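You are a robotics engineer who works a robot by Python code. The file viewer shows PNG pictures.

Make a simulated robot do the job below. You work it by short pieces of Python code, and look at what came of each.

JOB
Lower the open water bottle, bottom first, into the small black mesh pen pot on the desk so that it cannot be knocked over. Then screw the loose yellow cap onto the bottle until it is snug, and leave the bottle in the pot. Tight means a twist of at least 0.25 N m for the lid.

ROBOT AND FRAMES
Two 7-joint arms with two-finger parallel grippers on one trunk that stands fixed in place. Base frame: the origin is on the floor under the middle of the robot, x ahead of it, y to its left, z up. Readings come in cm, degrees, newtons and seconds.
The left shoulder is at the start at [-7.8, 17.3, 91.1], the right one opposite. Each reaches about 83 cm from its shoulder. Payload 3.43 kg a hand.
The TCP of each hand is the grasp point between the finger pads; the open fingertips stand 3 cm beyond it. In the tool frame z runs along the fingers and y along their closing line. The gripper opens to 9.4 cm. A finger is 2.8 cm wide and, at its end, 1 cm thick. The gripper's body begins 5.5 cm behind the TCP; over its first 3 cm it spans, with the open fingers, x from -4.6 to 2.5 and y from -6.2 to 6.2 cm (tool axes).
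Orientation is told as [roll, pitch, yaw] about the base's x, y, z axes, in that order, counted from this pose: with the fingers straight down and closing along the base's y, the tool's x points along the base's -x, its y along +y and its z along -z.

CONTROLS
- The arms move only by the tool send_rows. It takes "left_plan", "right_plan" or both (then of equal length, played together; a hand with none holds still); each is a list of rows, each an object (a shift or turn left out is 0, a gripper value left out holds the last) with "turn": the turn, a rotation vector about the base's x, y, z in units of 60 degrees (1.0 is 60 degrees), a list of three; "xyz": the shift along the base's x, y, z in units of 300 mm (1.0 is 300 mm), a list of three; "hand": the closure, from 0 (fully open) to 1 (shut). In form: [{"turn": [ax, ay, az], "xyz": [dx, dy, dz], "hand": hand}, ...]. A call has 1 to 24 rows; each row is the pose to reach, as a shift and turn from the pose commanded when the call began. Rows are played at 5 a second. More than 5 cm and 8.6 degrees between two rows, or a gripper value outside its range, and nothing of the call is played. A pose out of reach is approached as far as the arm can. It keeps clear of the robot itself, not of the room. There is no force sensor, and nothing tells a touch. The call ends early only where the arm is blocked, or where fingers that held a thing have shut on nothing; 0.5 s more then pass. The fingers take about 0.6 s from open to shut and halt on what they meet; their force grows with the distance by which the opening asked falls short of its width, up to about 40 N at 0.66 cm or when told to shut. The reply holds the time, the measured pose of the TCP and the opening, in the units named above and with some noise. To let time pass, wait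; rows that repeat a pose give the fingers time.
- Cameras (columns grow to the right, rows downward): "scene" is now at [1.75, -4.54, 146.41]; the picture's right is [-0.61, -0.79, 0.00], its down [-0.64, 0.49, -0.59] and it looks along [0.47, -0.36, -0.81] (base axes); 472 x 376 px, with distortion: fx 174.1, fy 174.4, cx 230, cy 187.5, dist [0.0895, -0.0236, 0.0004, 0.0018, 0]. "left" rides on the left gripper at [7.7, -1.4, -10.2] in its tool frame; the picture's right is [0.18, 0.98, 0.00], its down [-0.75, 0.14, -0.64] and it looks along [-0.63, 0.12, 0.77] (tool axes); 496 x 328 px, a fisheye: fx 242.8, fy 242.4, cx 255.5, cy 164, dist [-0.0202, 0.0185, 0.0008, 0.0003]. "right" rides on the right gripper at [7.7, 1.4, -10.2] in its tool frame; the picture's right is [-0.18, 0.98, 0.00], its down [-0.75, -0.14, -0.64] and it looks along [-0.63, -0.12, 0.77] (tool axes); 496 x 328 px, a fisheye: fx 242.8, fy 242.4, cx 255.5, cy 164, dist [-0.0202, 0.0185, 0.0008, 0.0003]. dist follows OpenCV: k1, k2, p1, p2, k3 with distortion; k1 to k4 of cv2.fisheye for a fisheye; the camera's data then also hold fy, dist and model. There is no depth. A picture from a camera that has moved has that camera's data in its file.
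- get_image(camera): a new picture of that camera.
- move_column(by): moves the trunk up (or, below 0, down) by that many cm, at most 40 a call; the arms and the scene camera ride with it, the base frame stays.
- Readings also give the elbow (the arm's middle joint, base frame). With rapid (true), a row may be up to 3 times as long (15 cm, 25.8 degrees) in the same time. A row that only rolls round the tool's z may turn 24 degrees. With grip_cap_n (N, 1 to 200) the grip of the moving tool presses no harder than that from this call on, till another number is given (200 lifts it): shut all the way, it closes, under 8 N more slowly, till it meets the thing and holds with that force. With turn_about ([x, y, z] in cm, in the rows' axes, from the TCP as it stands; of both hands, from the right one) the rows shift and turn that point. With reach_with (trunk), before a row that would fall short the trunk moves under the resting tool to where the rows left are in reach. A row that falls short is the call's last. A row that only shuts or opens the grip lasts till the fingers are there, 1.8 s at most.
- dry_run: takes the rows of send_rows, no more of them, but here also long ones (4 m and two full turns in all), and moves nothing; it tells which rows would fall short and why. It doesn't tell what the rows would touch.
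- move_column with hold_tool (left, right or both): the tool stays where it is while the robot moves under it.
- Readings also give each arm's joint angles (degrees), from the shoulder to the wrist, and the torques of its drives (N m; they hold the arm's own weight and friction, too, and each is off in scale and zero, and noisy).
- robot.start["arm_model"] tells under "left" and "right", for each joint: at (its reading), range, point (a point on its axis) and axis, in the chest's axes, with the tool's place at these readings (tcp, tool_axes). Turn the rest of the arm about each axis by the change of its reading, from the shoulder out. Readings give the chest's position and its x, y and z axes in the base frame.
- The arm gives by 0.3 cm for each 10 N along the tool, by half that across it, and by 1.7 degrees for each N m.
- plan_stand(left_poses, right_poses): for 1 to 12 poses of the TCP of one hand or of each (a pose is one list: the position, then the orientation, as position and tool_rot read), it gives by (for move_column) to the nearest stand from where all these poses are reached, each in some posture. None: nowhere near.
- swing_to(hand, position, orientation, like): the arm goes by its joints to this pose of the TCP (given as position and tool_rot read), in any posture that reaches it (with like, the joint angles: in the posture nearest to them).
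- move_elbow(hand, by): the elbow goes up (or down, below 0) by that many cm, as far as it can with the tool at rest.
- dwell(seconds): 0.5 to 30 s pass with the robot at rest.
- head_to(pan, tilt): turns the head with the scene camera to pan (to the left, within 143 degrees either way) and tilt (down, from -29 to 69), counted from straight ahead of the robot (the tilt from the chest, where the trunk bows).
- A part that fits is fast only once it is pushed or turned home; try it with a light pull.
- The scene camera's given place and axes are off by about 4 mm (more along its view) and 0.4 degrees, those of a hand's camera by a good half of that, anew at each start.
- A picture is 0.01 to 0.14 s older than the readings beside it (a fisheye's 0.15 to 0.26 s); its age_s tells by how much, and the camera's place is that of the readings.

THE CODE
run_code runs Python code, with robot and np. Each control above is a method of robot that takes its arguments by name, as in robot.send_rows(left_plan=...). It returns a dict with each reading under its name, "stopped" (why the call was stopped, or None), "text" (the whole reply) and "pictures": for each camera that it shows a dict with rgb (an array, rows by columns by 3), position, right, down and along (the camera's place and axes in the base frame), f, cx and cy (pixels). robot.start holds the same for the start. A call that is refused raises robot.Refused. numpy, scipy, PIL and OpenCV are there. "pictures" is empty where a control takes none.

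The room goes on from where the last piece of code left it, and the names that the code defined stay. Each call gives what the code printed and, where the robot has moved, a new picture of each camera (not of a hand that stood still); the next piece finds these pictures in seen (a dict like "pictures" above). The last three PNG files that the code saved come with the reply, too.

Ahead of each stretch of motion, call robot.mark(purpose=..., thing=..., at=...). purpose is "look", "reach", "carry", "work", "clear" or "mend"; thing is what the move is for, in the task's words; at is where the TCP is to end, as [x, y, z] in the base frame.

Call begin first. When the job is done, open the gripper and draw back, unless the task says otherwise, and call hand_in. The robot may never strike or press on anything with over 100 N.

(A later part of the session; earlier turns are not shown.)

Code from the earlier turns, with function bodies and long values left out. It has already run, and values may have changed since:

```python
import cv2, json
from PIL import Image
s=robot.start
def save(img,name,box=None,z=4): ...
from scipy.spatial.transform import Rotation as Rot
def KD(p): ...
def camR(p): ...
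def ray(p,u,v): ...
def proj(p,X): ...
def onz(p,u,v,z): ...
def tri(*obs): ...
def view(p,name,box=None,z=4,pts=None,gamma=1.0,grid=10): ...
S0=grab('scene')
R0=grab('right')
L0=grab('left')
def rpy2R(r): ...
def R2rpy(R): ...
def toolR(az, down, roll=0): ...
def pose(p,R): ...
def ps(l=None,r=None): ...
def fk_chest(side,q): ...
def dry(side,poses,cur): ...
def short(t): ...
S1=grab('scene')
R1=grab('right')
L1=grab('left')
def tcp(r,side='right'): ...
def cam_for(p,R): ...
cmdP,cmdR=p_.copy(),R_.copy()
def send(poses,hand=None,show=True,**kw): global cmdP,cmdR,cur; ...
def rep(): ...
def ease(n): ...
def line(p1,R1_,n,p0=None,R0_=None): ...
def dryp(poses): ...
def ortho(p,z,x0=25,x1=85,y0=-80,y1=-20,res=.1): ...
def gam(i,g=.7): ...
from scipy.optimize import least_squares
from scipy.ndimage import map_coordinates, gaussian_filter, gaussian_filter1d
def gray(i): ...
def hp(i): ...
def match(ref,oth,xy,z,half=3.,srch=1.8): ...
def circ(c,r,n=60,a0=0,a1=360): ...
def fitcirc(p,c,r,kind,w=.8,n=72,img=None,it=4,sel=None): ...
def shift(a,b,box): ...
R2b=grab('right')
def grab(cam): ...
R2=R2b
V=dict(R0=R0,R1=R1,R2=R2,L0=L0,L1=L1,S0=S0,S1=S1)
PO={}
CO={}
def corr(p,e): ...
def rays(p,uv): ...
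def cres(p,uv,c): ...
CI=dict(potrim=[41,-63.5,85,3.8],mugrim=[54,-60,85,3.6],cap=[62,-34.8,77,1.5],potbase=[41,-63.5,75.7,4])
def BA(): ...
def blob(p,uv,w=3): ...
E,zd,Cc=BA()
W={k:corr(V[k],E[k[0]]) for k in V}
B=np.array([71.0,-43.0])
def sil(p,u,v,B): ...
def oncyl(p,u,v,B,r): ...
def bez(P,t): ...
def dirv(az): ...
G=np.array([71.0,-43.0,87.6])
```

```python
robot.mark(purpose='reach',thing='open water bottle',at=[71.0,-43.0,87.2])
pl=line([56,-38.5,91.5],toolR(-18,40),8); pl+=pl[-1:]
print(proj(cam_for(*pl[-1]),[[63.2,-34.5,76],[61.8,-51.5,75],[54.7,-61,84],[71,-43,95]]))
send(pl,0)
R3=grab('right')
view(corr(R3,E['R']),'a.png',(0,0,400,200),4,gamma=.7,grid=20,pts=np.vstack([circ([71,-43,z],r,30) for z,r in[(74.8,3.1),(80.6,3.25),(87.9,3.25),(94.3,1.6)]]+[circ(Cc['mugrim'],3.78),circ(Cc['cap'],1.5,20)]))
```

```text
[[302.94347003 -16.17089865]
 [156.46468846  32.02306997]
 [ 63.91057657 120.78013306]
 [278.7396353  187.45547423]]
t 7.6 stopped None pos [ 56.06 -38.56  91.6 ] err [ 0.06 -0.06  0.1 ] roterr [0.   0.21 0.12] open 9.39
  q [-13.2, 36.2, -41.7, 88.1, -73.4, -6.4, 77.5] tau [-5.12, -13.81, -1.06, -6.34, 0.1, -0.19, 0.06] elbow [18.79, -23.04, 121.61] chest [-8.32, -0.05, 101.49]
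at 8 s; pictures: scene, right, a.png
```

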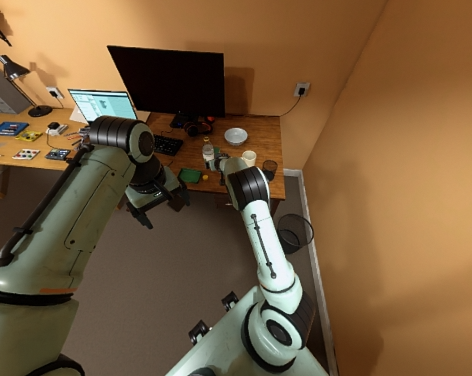

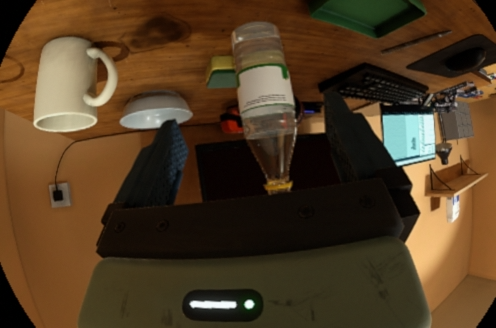

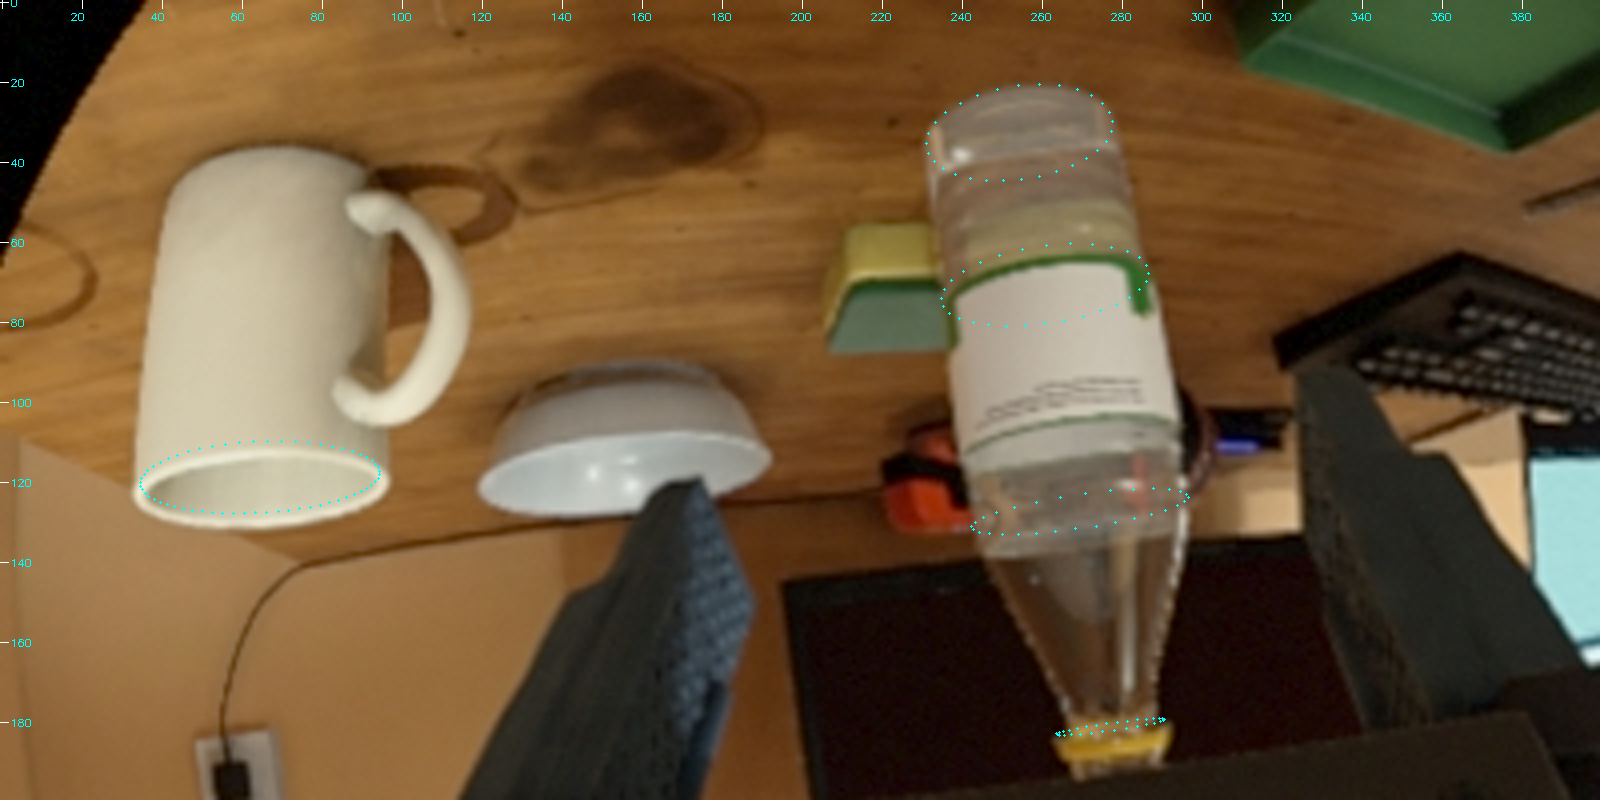

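```python
cur=robot.dwell(seconds=0.5); rep()
R3b=grab('right'); print(shift(R3,R3b,(100,10,320,90))); R3=R3b; V['R3']=R3
f=fitcirc(corr(R3,E['R']),onz(corr(R3,E['R']),65,121.5,84.3),3.7,'bright'); CO['mugrim','R3']=f[2]; print(f[0],f[1],len(f[2]),f[3])
uv,m,sh=match(R2,R3,(61.8,-51.5),75.6); print(m,sh); PO[(61.8,-51.5),'R3']=uv
key=[k[0] for k in PO if abs(k[0][0]-54.6)<.01][0]; PO[key,'R3']=blob(R3,(114,7.5))[0]
for a,b in[((268,78),(222.5,30)),((295.8,50.7),None)]:
    if b: 
        q=blob(R2,a,1.5)[0]; X=onz(W['R2'],*q,zd); key=(round(X[0],1),round(X[1],1)); print(X,proj(corr(R3,E['R']),X),blob(R3,b))
        PO[key,'R2']=q; PO[key,'R3']=blob(R3,b)[0]
CI['bowl']=[79,-70,79,7]
for k,uv in dict(R3=(155,118),R2=(207.5,143.5),L1=(54,172),L0=(39.5,191.5),S0=(236.2,121.7)).items():
    pk=corr(V[k],E[k[0]]); f=fitcirc(pk,onz(pk,*uv,79.3),7.4,'bright',w=1); print('bowl',k,f[0],f[1],len(f[2]),f[3])
E,zd,Cc=BA(); W={k:corr(V[k],E[k[0]]) for k in V}
view(W['R3'],'a.png',(210,10,320,200),7,gamma=.7)
```

```text
t 8.1 stopped None pos [ 56.06 -38.56  91.59] err [ 0.06 -0.06  0.09] roterr [0.   0.21 0.12] open 9.39
  q [-13.2, 36.2, -41.7, 88.1, -73.5, -6.3, 77.6] tau [-5.32, -14.24, -0.99, -5.94, 0.06, -0.17, 0.03] elbow [18.79, -23.04, 121.61] chest [-8.33, -0.05, 101.49]
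(array([-0.28, -0.21], dtype=float32), 0.998)
[ 54.64 -61.03  84.3 ] 3.76 69 0.051
0.9267022609710693 [0.38117874 0.27888004]
[ 67.31208597 -45.77184425  74.74379656] [[222.01685311  28.84363134]] (array([222.4,  29.9]), np.float64(0.23482204929121261))
bowl R3 [ 79.13 -70.33  79.3 ] 7.14 31 0.086
bowl R2 [ 78.52 -69.83  79.3 ] 6.89 40 0.106
bowl L1 [ 78.7  -70.54  79.3 ] 7.28 56 0.102
bowl L0 [ 78.76 -70.26  79.3 ] 7.24 39 0.091
bowl S0 [ 78.72 -70.67  79.3 ] 7.29 53 0.065
cost 21.41903748338209 z 74.9578303960491 0.21417798617246978
{'R': [0.04, 0.1, -0.34, -0.2, 0.17, -0.1], 'L': [0.05, -0.03, -0.02, -0.17, 0.03, 0.05], 'S': [0.2, 0.04, 0.42, -0.17, 0.32, 0.24]} [0.14 0.15 0.13 0.12 0.11 0.12]
{'cap': ([63.22, -34.5, 75.94, 1.52], [0.33, 0.17, 0.33, 0.03]), 'mugrim': ([54.49, -60.78, 84.39, 3.75], [0.13, 0.2, 0.17, 0.02]), 'potbase': ([41.36, -64.52, 75.19, 4.11], [0.14, 0.27, 0.23, 0.09]), 'potrim': ([41.36, -64.52, 84.25, 3.91], [0.14, 0.27, 0.22, 0.04])}
{'R0': [0.0, 0.0, -0.0, -0.02, 0.01, 0.01], 'R1': [0.0, -0.0, -0.0, 0.02, 0.0, 0.0], 'R2': [0.01, 0.02, 0.01, -0.03, 0.03, -0.03], 'L0': [-0.0, 0.0, -0.01, -0.02, -0.03, -0.01], 'L1': [0.0, -0.0, 0.01, 0.0, 0.04, 0.02], 'S0': [0.0, 0.0, 0.0, -0.0, 0.01, 0.01], 'S1': [-0.0, 0.0, 0.0, -0.0, -0.0, 0.0], 'R3': [-0.01, -0.02, -0.01, 0.01, -0.02, 0.02]}
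at 8 s; pictures: scene, a.png
```

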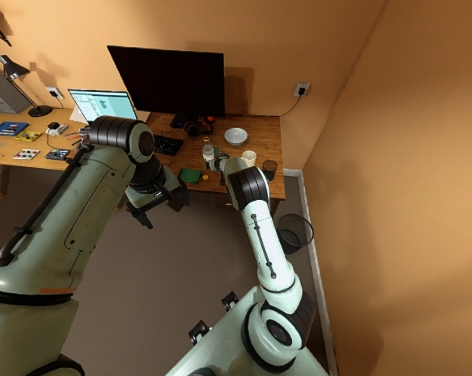

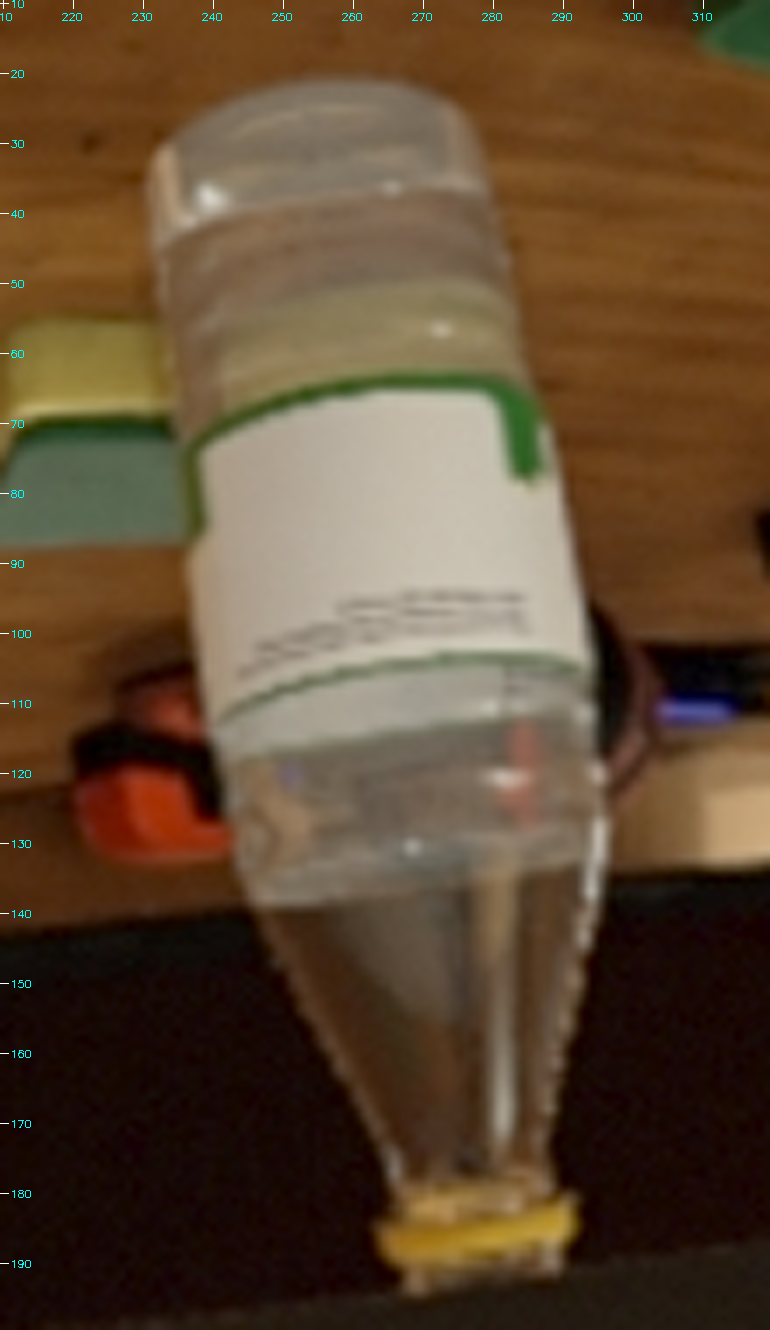

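```python
print('ring',tri((W['S0'],204.1,122),(W['L0'],72,235.5),(W['R2'],303.8,169.8),(W['S1'],205.7,138.6),(W['R3'],277.9,185.4)))
print('green mark',tri((W['R2'],306.3,106),(W['R3'],284.8,78.3)))
for B in([71,-43.],[70.6,-42.8],[70.2,-42.7]):
    B=np.array(B);print(B)
    print([sil(W['R3'],*uv,B) for uv in[(230.5,37),(279.3,33),(235.8,80),(288.3,74),(239.7,112),(294,105),(243,131),(296.5,126),(263.5,187),(292.2,183.5)]])
    print([sil(W['R2'],*uv,B) for uv in[(276,108),(308,104),(279.3,128),(313,124)]])
    print([oncyl(W['R3'],*uv,B,3.25) for uv in[(258,20.8),(266,62.7),(268,104.2)]],[oncyl(W['R2'],*uv,B,3.25) for uv in[(288,73),(294,96.3),(297,119.4)]])
```

```text
ring (array([ 70.59, -42.74,  94.73]), [0.05, 0.24, 0.04, 0.19, 0.12])
green mark (array([ 69.11, -39.62,  83.03]), [0.03, 0.03])
[ 71. -43.]
[(np.float64(-3.18), np.float64(74.95)), (np.float64(3.26), np.float64(75.51)), (np.float64(-3.2), np.float64(81.37)), (np.float64(3.35), np.float64(81.61)), (np.float64(-3.24), np.float64(85.56)), (np.float64(3.36), np.float64(85.66)), (np.float64(-3.15), np.float64(87.92)), (np.float64(3.24), np.float64(88.23)), (np.float64(-1.65), np.float64(94.83)), (np.float64(1.78), np.float64(94.88))]
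[(np.float64(-3.18), np.float64(80.86)), (np.float64(3.42), np.float64(81.32)), (np.float64(-3.18), np.float64(85.47)), (np.float64(3.5), np.float64(85.93))]
[array([ 68.26, -41.25,  74.96]), array([ 68.3 , -41.19,  80.91]), array([ 68.04, -41.65,  85.86])] [array([ 68.09, -41.55,  74.8 ]), array([ 68.16, -41.42,  80.68]), array([ 68.01, -41.73,  85.78])]
[ 70.6 -42.8]
[(np.float64(-3.18), np.float64(75.23)), (np.float64(3.16), np.float64(75.77)), (np.float64(-3.2), np.float64(81.54)), (np.float64(3.25), np.float64(81.78)), (np.float64(-3.24), np.float64(85.66)), (np.float64(3.26), np.float64(85.77)), (np.float64(-3.15), np.float64(87.98)), (np.float64(3.14), np.float64(88.29)), (np.float64(-1.68), np.float64(94.79)), (np.float64(1.7), np.float64(94.84))]
[(np.float64(-3.25), np.float64(81.11)), (np.float64(3.29), np.float64(81.56)), (np.float64(-3.25), np.float64(85.68)), (np.float64(3.37), np.float64(86.13))]
[array([ 67.83, -41.1 ,  75.27]), array([ 67.86, -41.05,  81.12]), array([ 67.62, -41.5 ,  85.97])] [array([ 67.64, -41.45,  75.15]), array([ 67.71, -41.32,  80.97]), array([ 67.57, -41.63,  86.  ])]
[ 70.2 -42.7]
[(np.float64(-3.09), np.float64(75.47)), (np.float64(3.16), np.float64(76.01)), (np.float64(-3.11), np.float64(81.7)), (np.float64(3.24), np.float64(81.93)), (np.float64(-3.15), np.float64(85.76)), (np.float64(3.25), np.float64(85.86)), (np.float64(-3.06), np.float64(88.05)), (np.float64(3.14), np.float64(88.35)), (np.float64(-1.61), np.float64(94.76)), (np.float64(1.72), np.float64(94.81))]
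[(np.float64(-3.23), np.float64(81.34)), (np.float64(3.25), np.float64(81.79)), (np.float64(-3.23), np.float64(85.87)), (np.float64(3.33), np.float64(86.31))]
[array([ 67.45, -40.97,  75.54]), array([ 67.48, -40.92,  81.3 ]), array([ 67.24, -41.36,  86.08])] [array([ 67.24, -41.37,  75.46]), array([ 67.3 , -41.23,  81.22]), array([ 67.16, -41.54,  86.21])]
at 8 s; pictures: none, as the robot has not moved
```

```python
G=np.array([70.65,-42.8,87.0]); RG=toolR(-18,10)
robot.mark(purpose='reach',thing='open water bottle',at=G.tolist())
p0=cmdP.copy(); pl=[]
for t in ease(10):
    pl.append((bez([p0,G-7*RG[:,2],G],t),toolR(-18,40-30*min(1,t*1.1))))
t=dryp(pl); print(t)
if 'every' in t:
    send(pl,0); cur=robot.dwell(seconds=.5); rep()
    R4=grab('right'); view(corr(R4,E['R']),'a.png',None,3,gamma=.6,grid=20,pts=np.vstack([circ([70.65,-42.8,z],r,60) for z,r in[(81.1,3.25),(86,3.25)]]))
```

```text
every row is in reach
t 10.4 stopped None pos [ 70.72 -42.92  87.03] err [ 0.07 -0.12  0.03] roterr [ 0.25  0.13 -0.02] open 9.39
  q [1.2, 79.9, -71.5, 37.3, -1.9, -19.7, 54.8] tau [-6.6, -19.56, -3.72, -3.6, 0.22, -0.82, 0.06] elbow [26.47, -22.65, 99.61] chest [-8.34, -0.05, 101.47]
t 10.9 stopped None pos [ 70.7  -42.93  87.02] err [ 0.05 -0.13  0.02] roterr [ 0.25  0.13 -0.12] open 9.39
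  q [1.2, 79.9, -71.5, 37.4, -2.0, -19.8, 54.8] tau [-7.01, -20.08, -3.97, -3.82, 0.24, -0.7, 0.05] elbow [26.47, -22.65, 99.61] chest [-8.34, -0.05, 101.47]
at 11 s; pictures: scene, right, a.png
```

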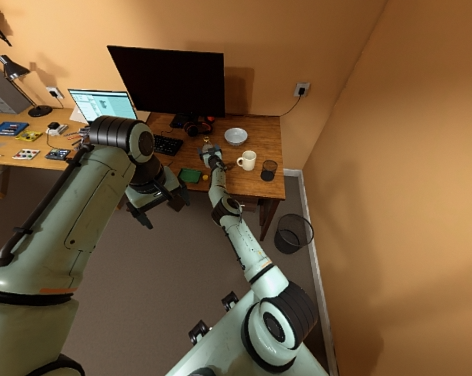

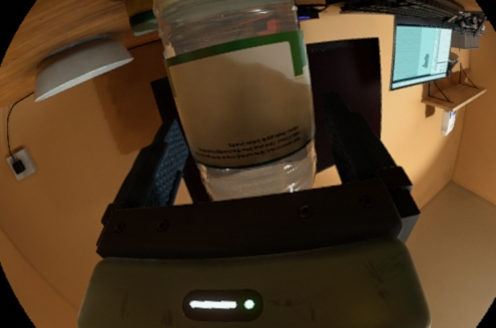

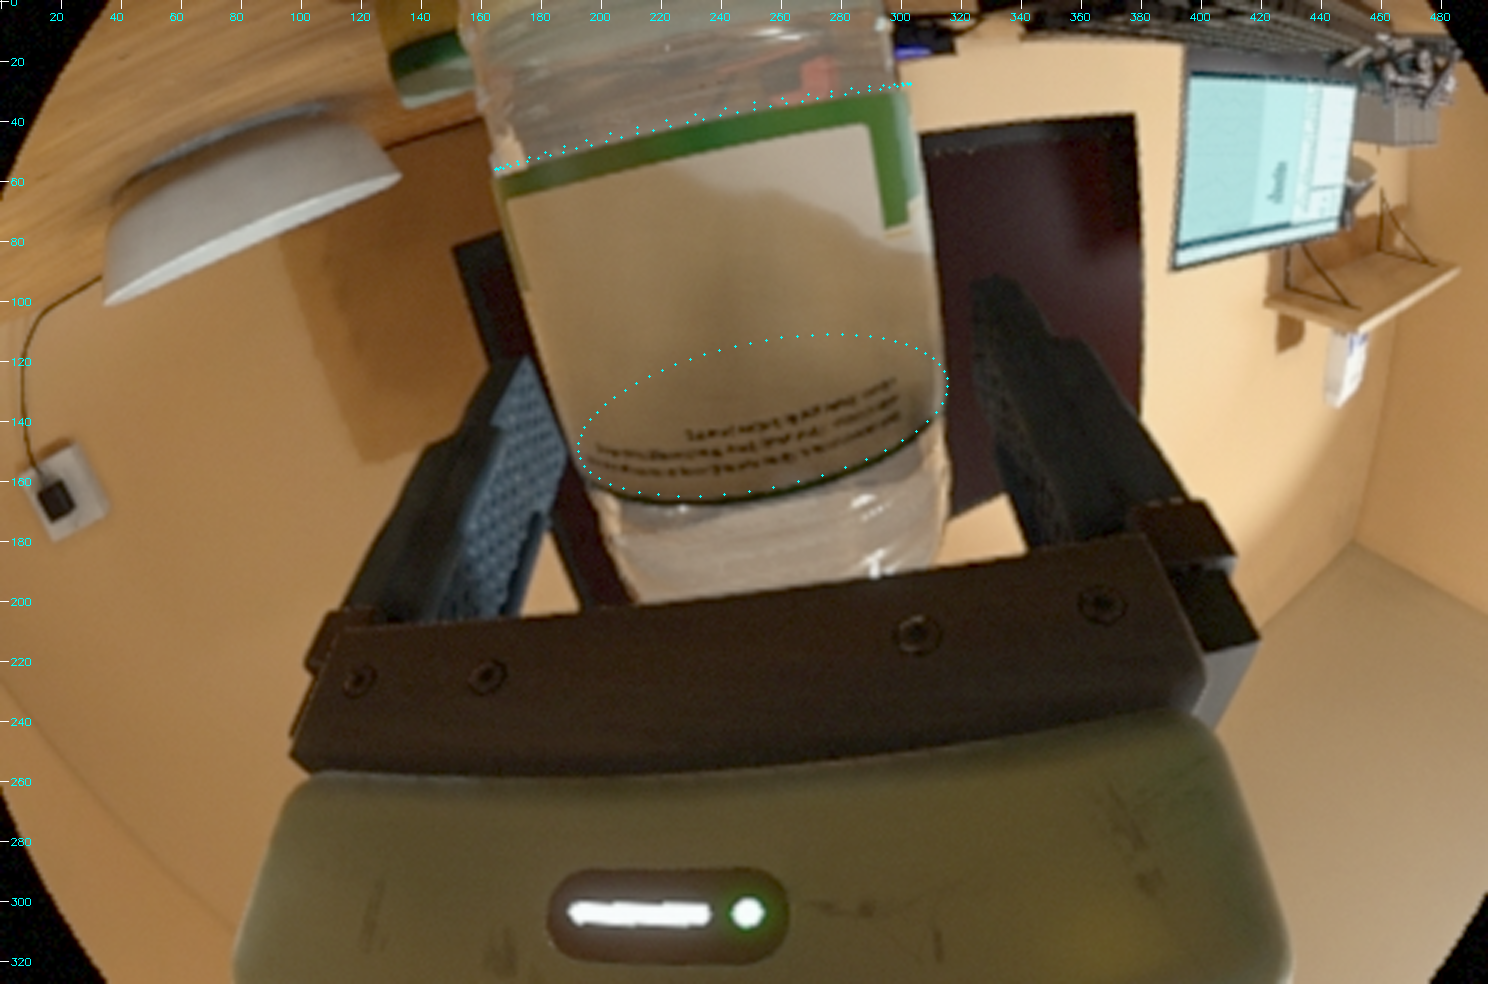

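```python
S3=grab('scene')
send([(cmdP,cmdR)],1,grip_cap_n=25)
cur=robot.dwell(seconds=.5); rep()
R5=grab('right'); L2=grab('left'); S3=grab('scene'); P5=tcp(cur)
view(corr(R5,E['R']),'a.png',(130,0,370,220),5,gamma=.6,grid=10)
view(corr(S3,E['S']),'b.png',(190,120,300,200),12,gamma=.7,pts=np.vstack([circ(Cc['potrim'],Cc['potrim'][3],30),circ(Cc['potbase'],4,30)]))
```

```text
t 12.4 stopped None pos [ 70.69 -42.89  87.05] err [ 0.04 -0.09  0.05] roterr [ 0.45  0.06 -0.14] open 6.64
  q [1.1, 79.8, -71.4, 37.7, -1.9, -20.0, 54.9] tau [-5.73, -20.27, -4.13, -4.01, 0.28, -0.45, -0.04] elbow [26.42, -22.77, 99.76] chest [-8.33, -0.04, 101.47]
t 12.9 stopped None pos [ 70.62 -42.88  87.1 ] err [-0.03 -0.08  0.1 ] roterr [ 0.45  0.06 -0.14] open 6.59
  q [1.1, 79.8, -71.4, 37.6, -2.0, -20.0, 54.9] tau [-6.09, -20.24, -4.38, -3.82, 0.32, -0.61, 0.0] elbow [26.42, -22.77, 99.76] chest [-8.33, -0.04, 101.47]
at 13 s; pictures: scene, right, a.png, b.png
```

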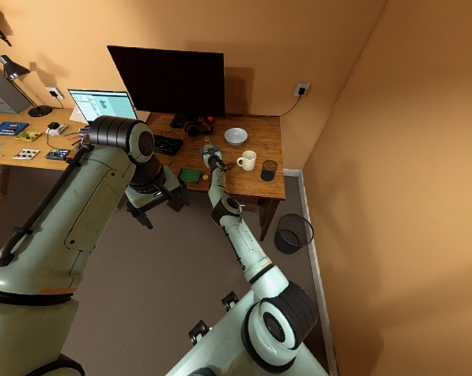

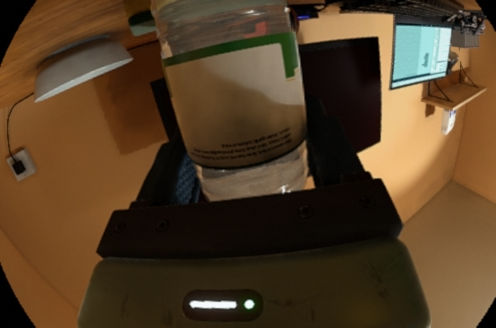

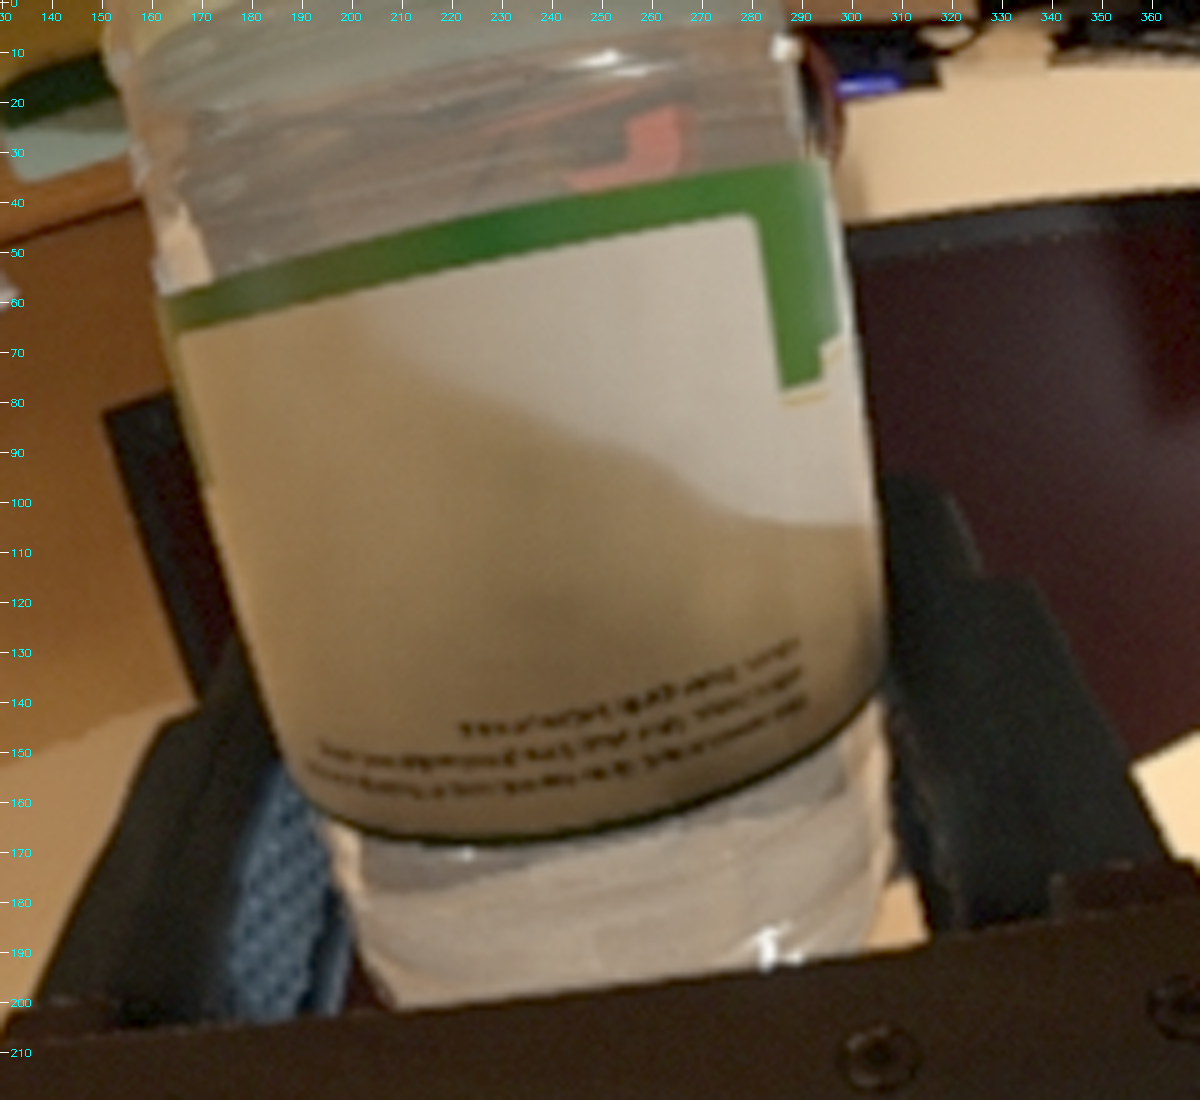

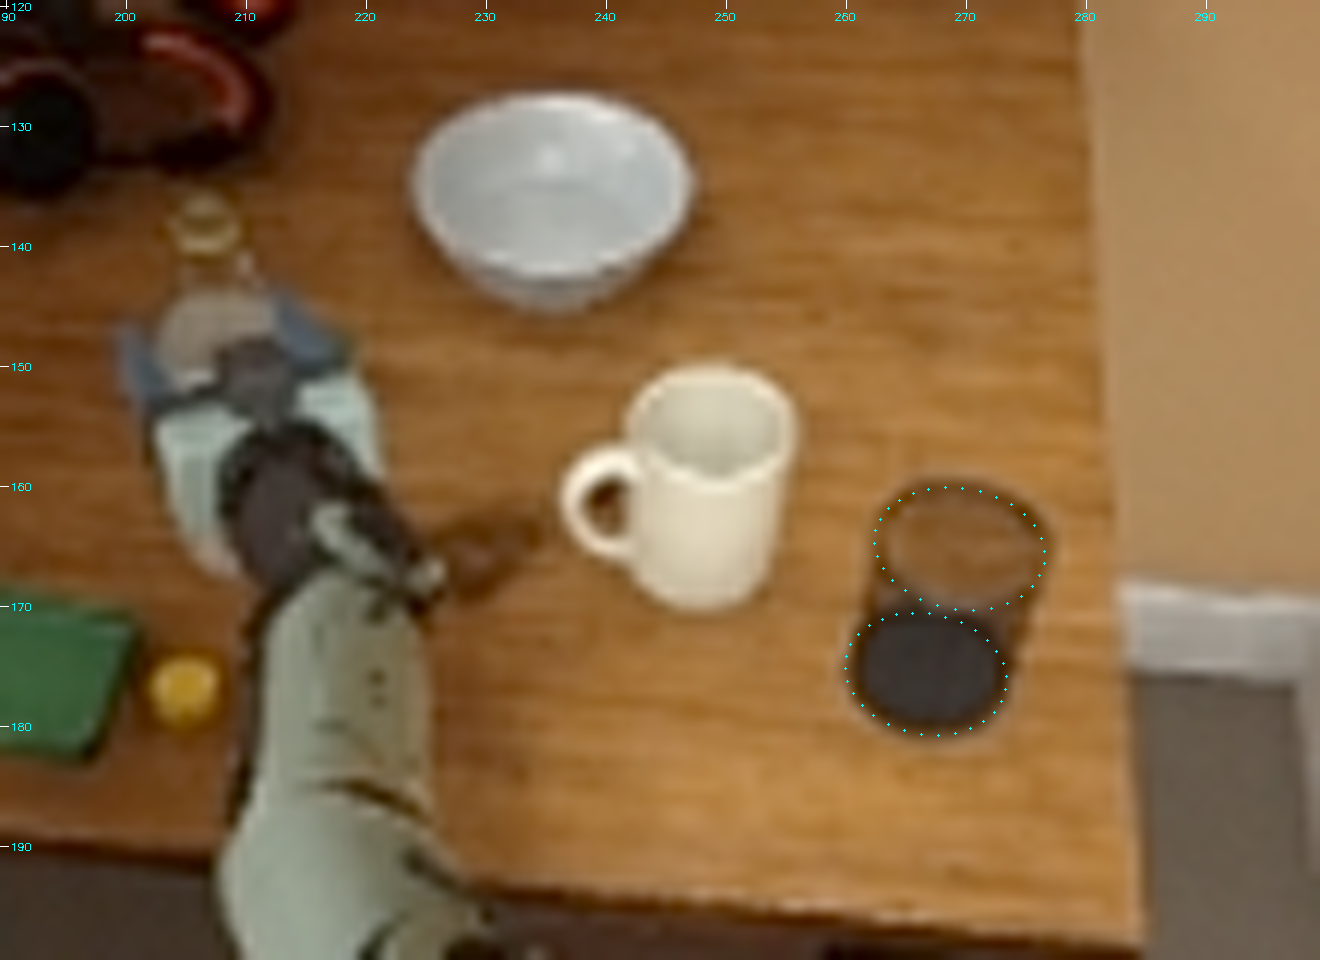

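```python
def toolcam(p=None):
    c=dict(R5 if p is None else p); c['position']=np.array(CT); c['right'],c['down'],c['along']=CR.T; return corr(c,E['R'])
# nominal mount, averaged from the given data
CT=np.array([7.68,1.43,-10.18]); CR=Rot.from_matrix(np.array([[-.184,.983,0],[-.754,-.141,-.6416],[-.6306,-.1182,.767]]).T).as_matrix()
for pp,rr in[(R5,cur),(R0,s)]:
    p,R=tcp(rr); print((R.T@(pp['position']-p)).round(2),Rot.from_matrix(R.T@camR(pp)@CR.T).as_rotvec(degrees=True).round(2))
def edge(p,uv,dirn,w=4,ch=None):
    g=p['rgb'].astype(float); t=np.arange(-w,w,.1); d=np.array(dirn,float)/np.linalg.norm(dirn); n=np.array([-d[1],d[0]])
    pr=np.mean([[map_coordinates(g[...,c],[uv[1]+t*d[1]+k*n[1],uv[0]+t*d[0]+k*n[0]],order=3) for c in range(3)] for k in(-2,-1,0,1,2)],0)
    i=np.linalg.norm(np.gradient(pr,axis=1),axis=0).argmax(); return np.array(uv)+t[i]*d
def axisfit(p,r=3.33,sh=0):
    c=toolcam(p); up=RG.T@np.array([0,0,1.]); fw=RG.T@dirv(-18); lf=np.cross(up,fw)
    L=[edge(p,(u+sh,v),(1,-.28)) for u,v in[(168,86),(172,102),(175.5,114),(179,125),(183.5,140)]]; Rr=[edge(p,(u+sh,v),(1,-.1)) for u,v in[(300.3,60),(302.5,80),(304.3,97),(305.7,112)]]
    D=rays(c,L+Rr)
    def res(x):
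        a=up+x[2]*fw+x[3]*lf; o=x[0]*fw+x[1]*lf; n=np.cross(D,a); return abs(n@(o-c['position']))/np.linalg.norm(n,axis=1)-r
    f=least_squares(res,np.zeros(4)); return f.x[:2].round(2),np.degrees(f.x[2:]).round(2),f.fun.round(3)
print(axisfit(R5,3.3)); print(axisfit(R5,3.37)); print(axisfit(R4,3.3,7))
c=toolcam()
for uv,y in[((175.3,119),-4.7),((324,92.7),4.7),((187.5,150),-4.7),((324.5,130),4.7)]:
    o,d=ray(c,*uv); print(uv,(o+d*(y-o[1])/d[1]).round(2),(o+d*(3-o[2])/d[2]).round(2))
view(toolcam(R4),'a.png',(100,80,400,230),5,gamma=.5,pts=[[x,y,z] for x in(-1.4,1.4) for y in(-4.7,4.7) for z in np.arange(-3,3.1,.5)])
view(toolcam(R0),'b.png',(100,80,400,230),5,gamma=.5,pts=[[x,y,z] for x in(-1.4,1.4) for y in(-4.7,4.7) for z in np.arange(-3,3.1,.5)])
```

```text
[  7.71   1.42 -10.06] [-0.07 -0.09 -0.04]
[  7.58   1.41 -10.15] [ 0.04 -0.03  0.05]
(array([ 0.4 , -0.33]), array([ 0.59, -0.56]), array([ 0.003, -0.005, -0.002,  0.006, -0.002,  0.008, -0.01 , -0.006,
        0.008]))
(array([ 0.66, -0.36]), array([ 0.59, -0.56]), array([ 0.003, -0.005, -0.002,  0.006, -0.002,  0.008, -0.011, -0.006,
        0.008]))
(array([-0.2 ,  0.02]), array([-4.72, -0.74]), array([-0.054,  0.055,  0.027,  0.001, -0.031,  0.003, -0.007,  0.002,
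        0.001]))
(175.3, 119) [ 1.72 -4.7   2.31] [ 1.39 -5.03  3.  ]
(324, 92.7) [1.29 4.7  3.42] [1.48 4.6  3.  ]
(187.5, 150) [-0.69 -4.7   2.22] [-1.21 -5.08  3.  ]
(324.5, 130) [-1.72  4.7   3.66] [-1.27  4.55  3.  ]
at 13 s; pictures: a.png, b.png
```

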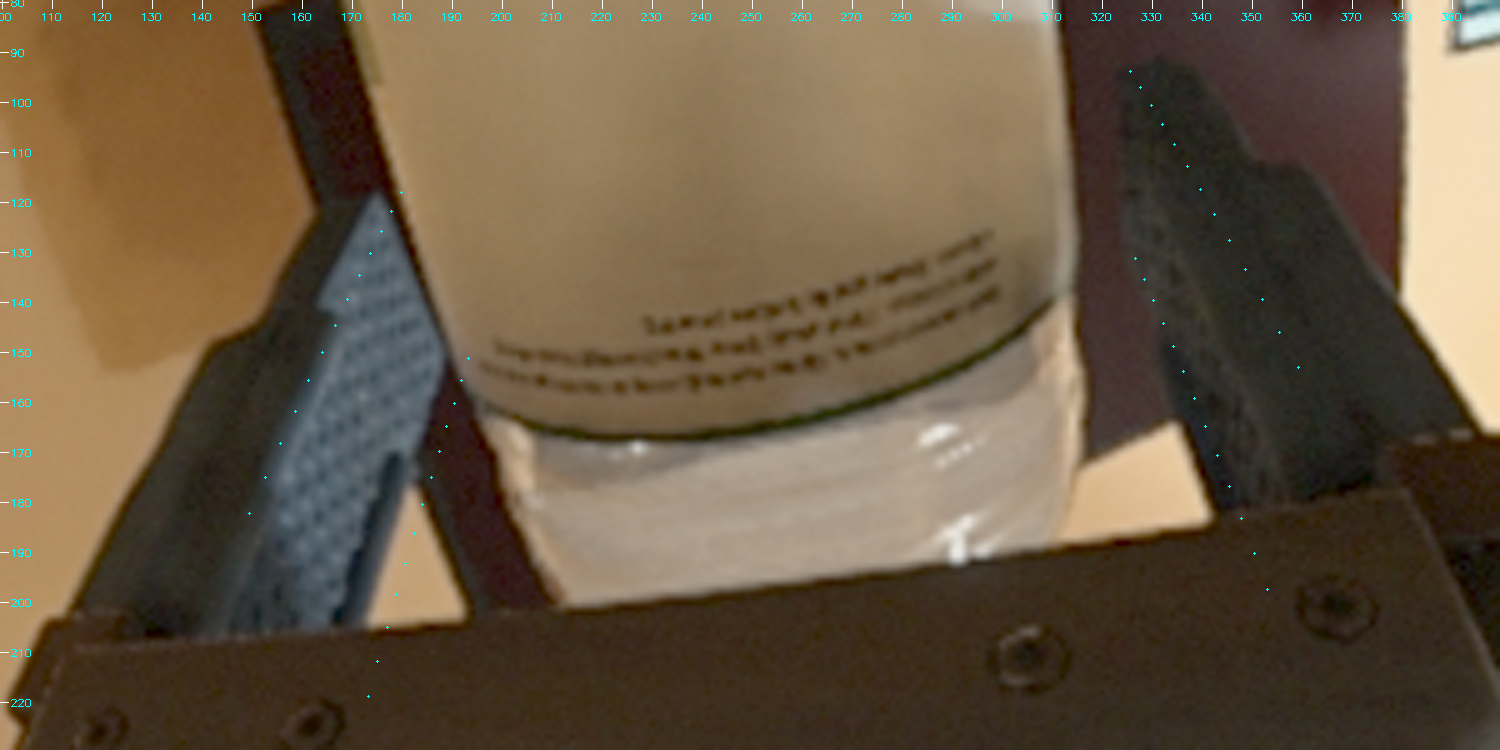

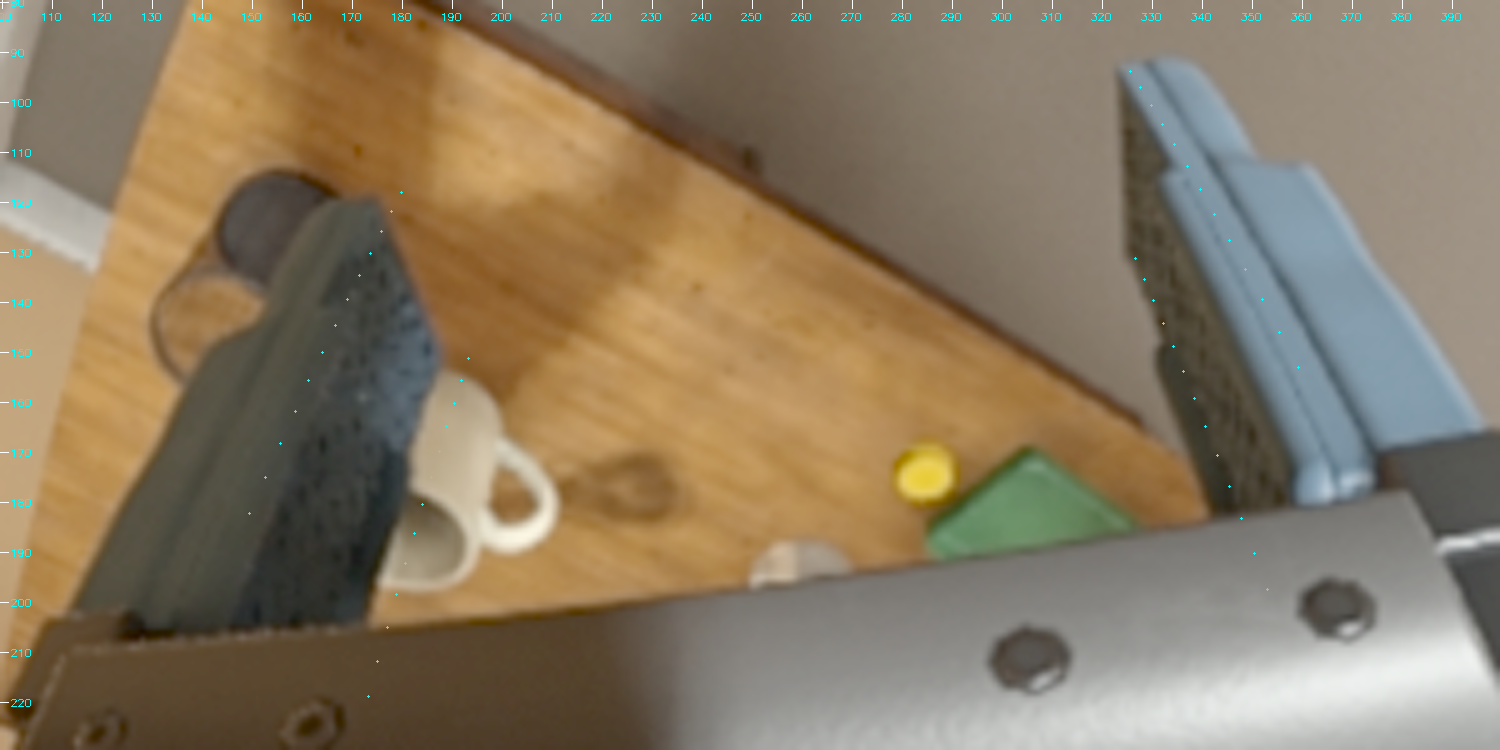

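```python
def crop(p,box,z,g):
    view(p,'_t.png',box,z,gamma=g); return np.array(Image.open('_t.png'))
a=np.hstack([crop(L0,(145,85,195,165),12,.5),crop(L0,(305,110,355,190),12,.5)])
b=np.hstack([crop(R4,(155,105,200,185),10,.5),crop(R0,(155,105,200,185),10,.5),crop(R0,(312,80,357,160),10,.5)])
import os; os.remove('_t.png')
Image.fromarray(a).save('a.png');Image.fromarray(b).save('b.png')
view(L2,'c.png',(0,30,170,250),5,gamma=.7)
```

```text
at 13 s; pictures: a.png, b.png, c.png
```

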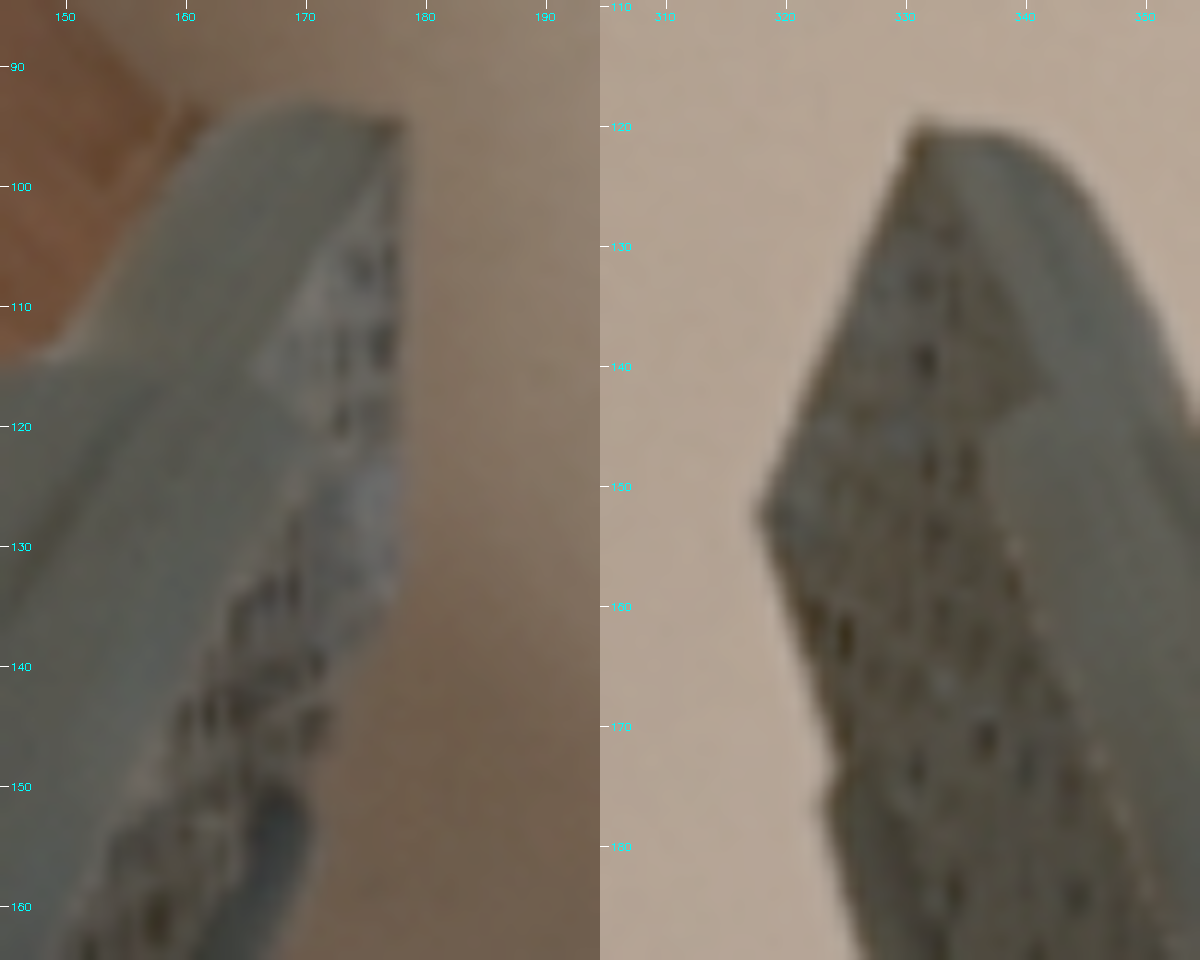

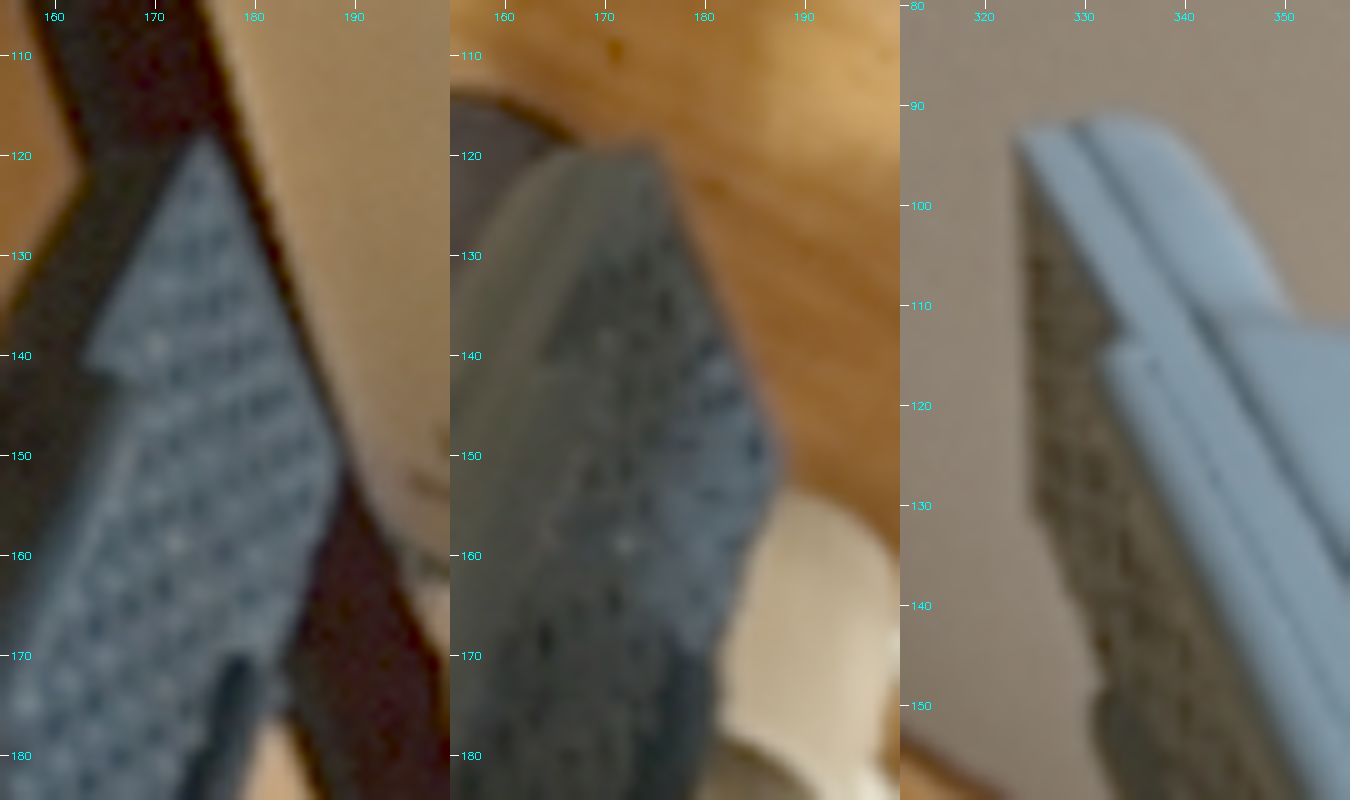

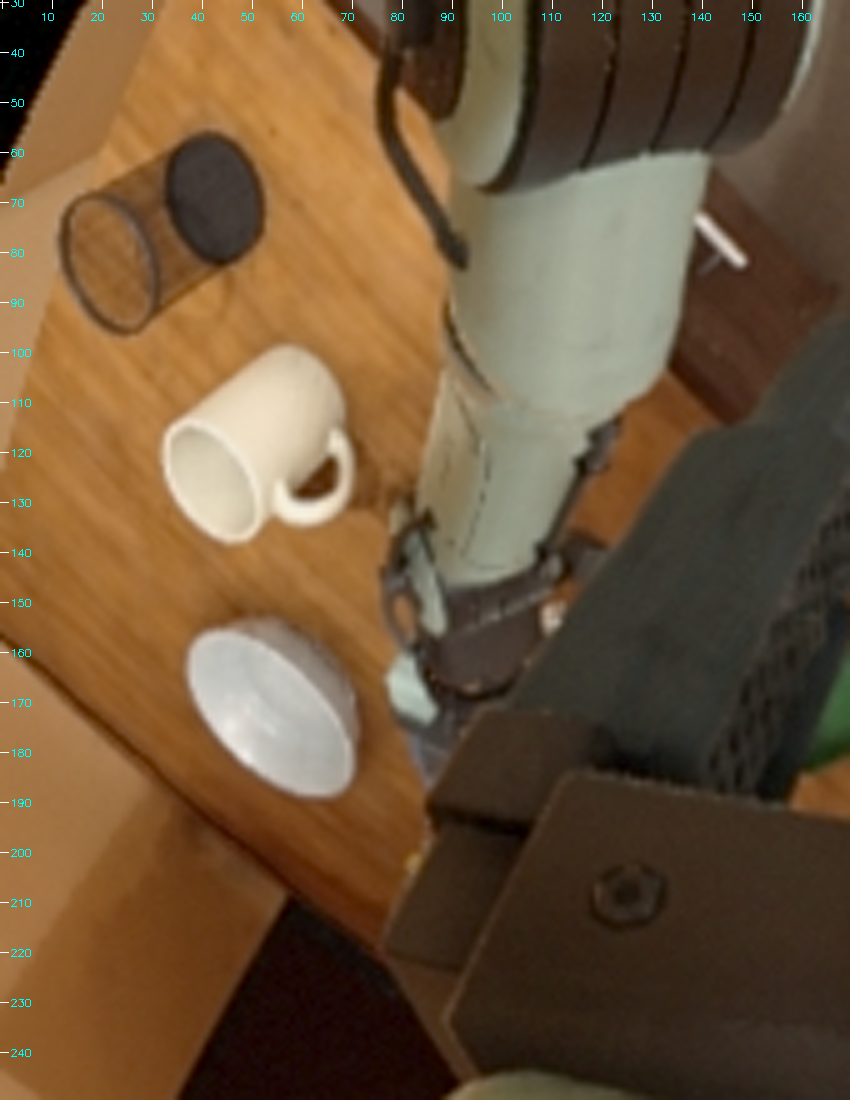

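```python
FC=dict(R=np.array([(175.3,117.8),(188.6,150.5),(323.2,92.6),(324.3,130.3)]),L=np.array([(178.7,94.2),(178.2,132.5),(331,119.2),(317.3,152.3)]))
def nomcam(side):
    c=dict(R5); m=np.array([1,1 if side=='R' else -1,1]); c['position']=CT*m
    c['right'],c['down'],c['along']=CR.T*m
    if side=='L': c['right']=-c['right']
    return c
NC={k:nomcam(k) for k in'RL'}
XO={}; XI={}
def BA():
    pk=sorted({k[0] for k in PO}); ck=sorted({k[0] for k in CO}); vk=list(V); xk=sorted(XI)
    x0=np.r_[np.zeros(18),np.zeros(6*len(vk)),75.,np.ravel(pk),np.ravel([CI[c] for c in ck]),np.ravel([XI[k] for k in xk]),1.4,4.7,3.]
    def un(x):
        E=dict(zip('RLS',x[:18].reshape(3,6))); n=18+6*len(vk); e=x[18:n].reshape(-1,6); z=x[n]; m=n+1+2*len(pk); l=m+4*len(ck)
        return E,e,z,dict(zip(pk,x[n+1:m].reshape(-1,2))),dict(zip(ck,x[m:l].reshape(-1,4))),dict(zip(xk,x[l:-3].reshape(-1,3))),x[-3:]
    def res(x):
        E,e,z,P,Cc,X,fg=un(x); W={k:corr(V[k],E[k[0]]+e[i]) for i,k in enumerate(vk)}
        r=[E['R']/[.2,.2,.28,.2,.2,.2],E['L']/[.2,.2,.28,.2,.2,.2],E['S']/[.35,.35,.5,.35,.35,.35],(e/[.03,.03,.03,.06,.06,.06]).ravel(),(fg-[1.4,4.7,3])/[.05,.04,.05]]
        for k in'RL': r.append(((proj(corr(NC[k],E[k]),np.array([[1,-1,1],[-1,-1,1],[1,1,1],[-1,1,1]])*fg)-FC[k])/.7).ravel())
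        for (xy,k),uv in PO.items(): r.append((proj(W[k],[*P[xy],z])[0]-uv)/.35)
        for (n,k),uv in XO.items(): r.append((proj(W[k],X[n])[0]-uv)/.5)
        for (c,k),uv in CO.items(): r.append(cres(W[k],uv,Cc[c])/(.6 if c=='potbase' else .2)/np.sqrt(len(uv)))
        r.append((Cc['potrim'][:2]-Cc['potbase'][:2])/.02); r.append([(Cc['potbase'][2]-z-.25)/.1])
        return np.concatenate(r)
    f=least_squares(res,x0,loss='soft_l1',f_scale=2); E,e,z,P,Cc,X,fg=un(f.x); sd=un(np.sqrt(np.diag(np.linalg.inv(f.jac.T@f.jac))))
    print('cost',f.cost,'z',z,sd[2],fg); print({k:v.round(2).tolist() for k,v in E.items()},sd[0]['R'].round(2)); print({k:(v.round(2).tolist(),sd[4][k].round(2).tolist()) for k,v in Cc.items()}); print({k:v.round(2).tolist() for k,v in X.items()})
    return E,z,Cc
V['R4']=R4; V['S3']=S3; V['L2']=L2
XI['gm']=[69.1,-39.6,83]; XO['gm','R3']=(282.7,78.3); XO['gm','R4']=(294.7,76.3)
XI['ring']=[70.6,-42.7,94.7]
for k,uv in dict(S0=(204.1,122),L0=(72,235.5),R2=(303.8,169.8),S1=(205.7,138.6),R3=(277.9,185.4)).items(): XO['ring',k]=uv
for k in('S3','L2'):
    pk=corr(V[k],E[k[0]])
    for n,kind in(('potrim','dark'),('mugrim','bright')):
        f=fitcirc(pk,Cc[n][:3],Cc[n][3],kind,w=.6); CO[n,k]=f[2]; print(n,k,f[0],f[1],len(f[2]),f[3])
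for k in('R2','L1','S0','S3','L2'):
    pk=corr(V[k],E[k[0]]); im=V[k]['rgb'].astype(float)
    f=fitcirc(pk,Cc['potrim'][:3],3.9,'dark',w=.6,img=im[...,0]-.5*im[...,2]); CO['potrim',k]=f[2]; print('rim by colour',k,f[0],f[1],len(f[2]),f[3])
E,zd,Cc=BA(); W={k:corr(V[k],E[k[0]]) for k in V}
print(axisfit(R5,3.3)[:2],axisfit(R5,3.37)[:2])
```

```text
potrim S3 [ 41.22 -64.48  84.25] 3.89 52 0.065
mugrim S3 [ 54.38 -60.67  84.39] 3.69 49 0.051
potrim L2 [ 41.32 -64.43  84.25] 3.93 63 0.045
mugrim L2 [ 54.32 -60.67  84.39] 3.72 67 0.038
rim by colour R2 [ 41.34 -64.51  84.25] 3.9 72 0.034
rim by colour L1 [ 41.38 -64.65  84.25] 3.9 70 0.033
rim by colour S0 [ 41.31 -64.47  84.25] 3.9 62 0.071
rim by colour S3 [ 41.29 -64.55  84.25] 3.74 46 0.068
rim by colour L2 [ 41.32 -64.48  84.25] 3.9 66 0.035
cost 23.962730154981482 z 75.06332895289788 0.12203666505874314 [1.38316473 4.75832954 2.97612898]
{'R': [0.29, 0.13, -0.28, -0.27, 0.12, -0.11], 'L': [0.14, -0.05, 0.08, -0.32, 0.01, -0.04], 'S': [0.17, 0.0, 0.59, -0.12, 0.25, 0.11]} [0.04 0.06 0.1  0.12 0.09 0.11]
{'cap': ([63.21, -34.34, 76.17, 1.51], [0.35, 0.09, 0.31, 0.03]), 'mugrim': ([54.59, -60.54, 84.5, 3.74], [0.12, 0.13, 0.09, 0.03]), 'potbase': ([41.5, -64.29, 75.31, 4.11], [0.13, 0.24, 0.15, 0.13]), 'potrim': ([41.5, -64.29, 84.38, 3.87], [0.13, 0.24, 0.18, 0.04])}
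{'gm': [69.17, -39.65, 83.09], 'ring': [70.45, -42.52, 94.88]}
(array([ 0.44, -0.1 ]), array([ 0.52, -0.57])) (array([ 0.69, -0.14]), array([ 0.52, -0.57]))
at 13 s; pictures: none, as the robot has not moved
```

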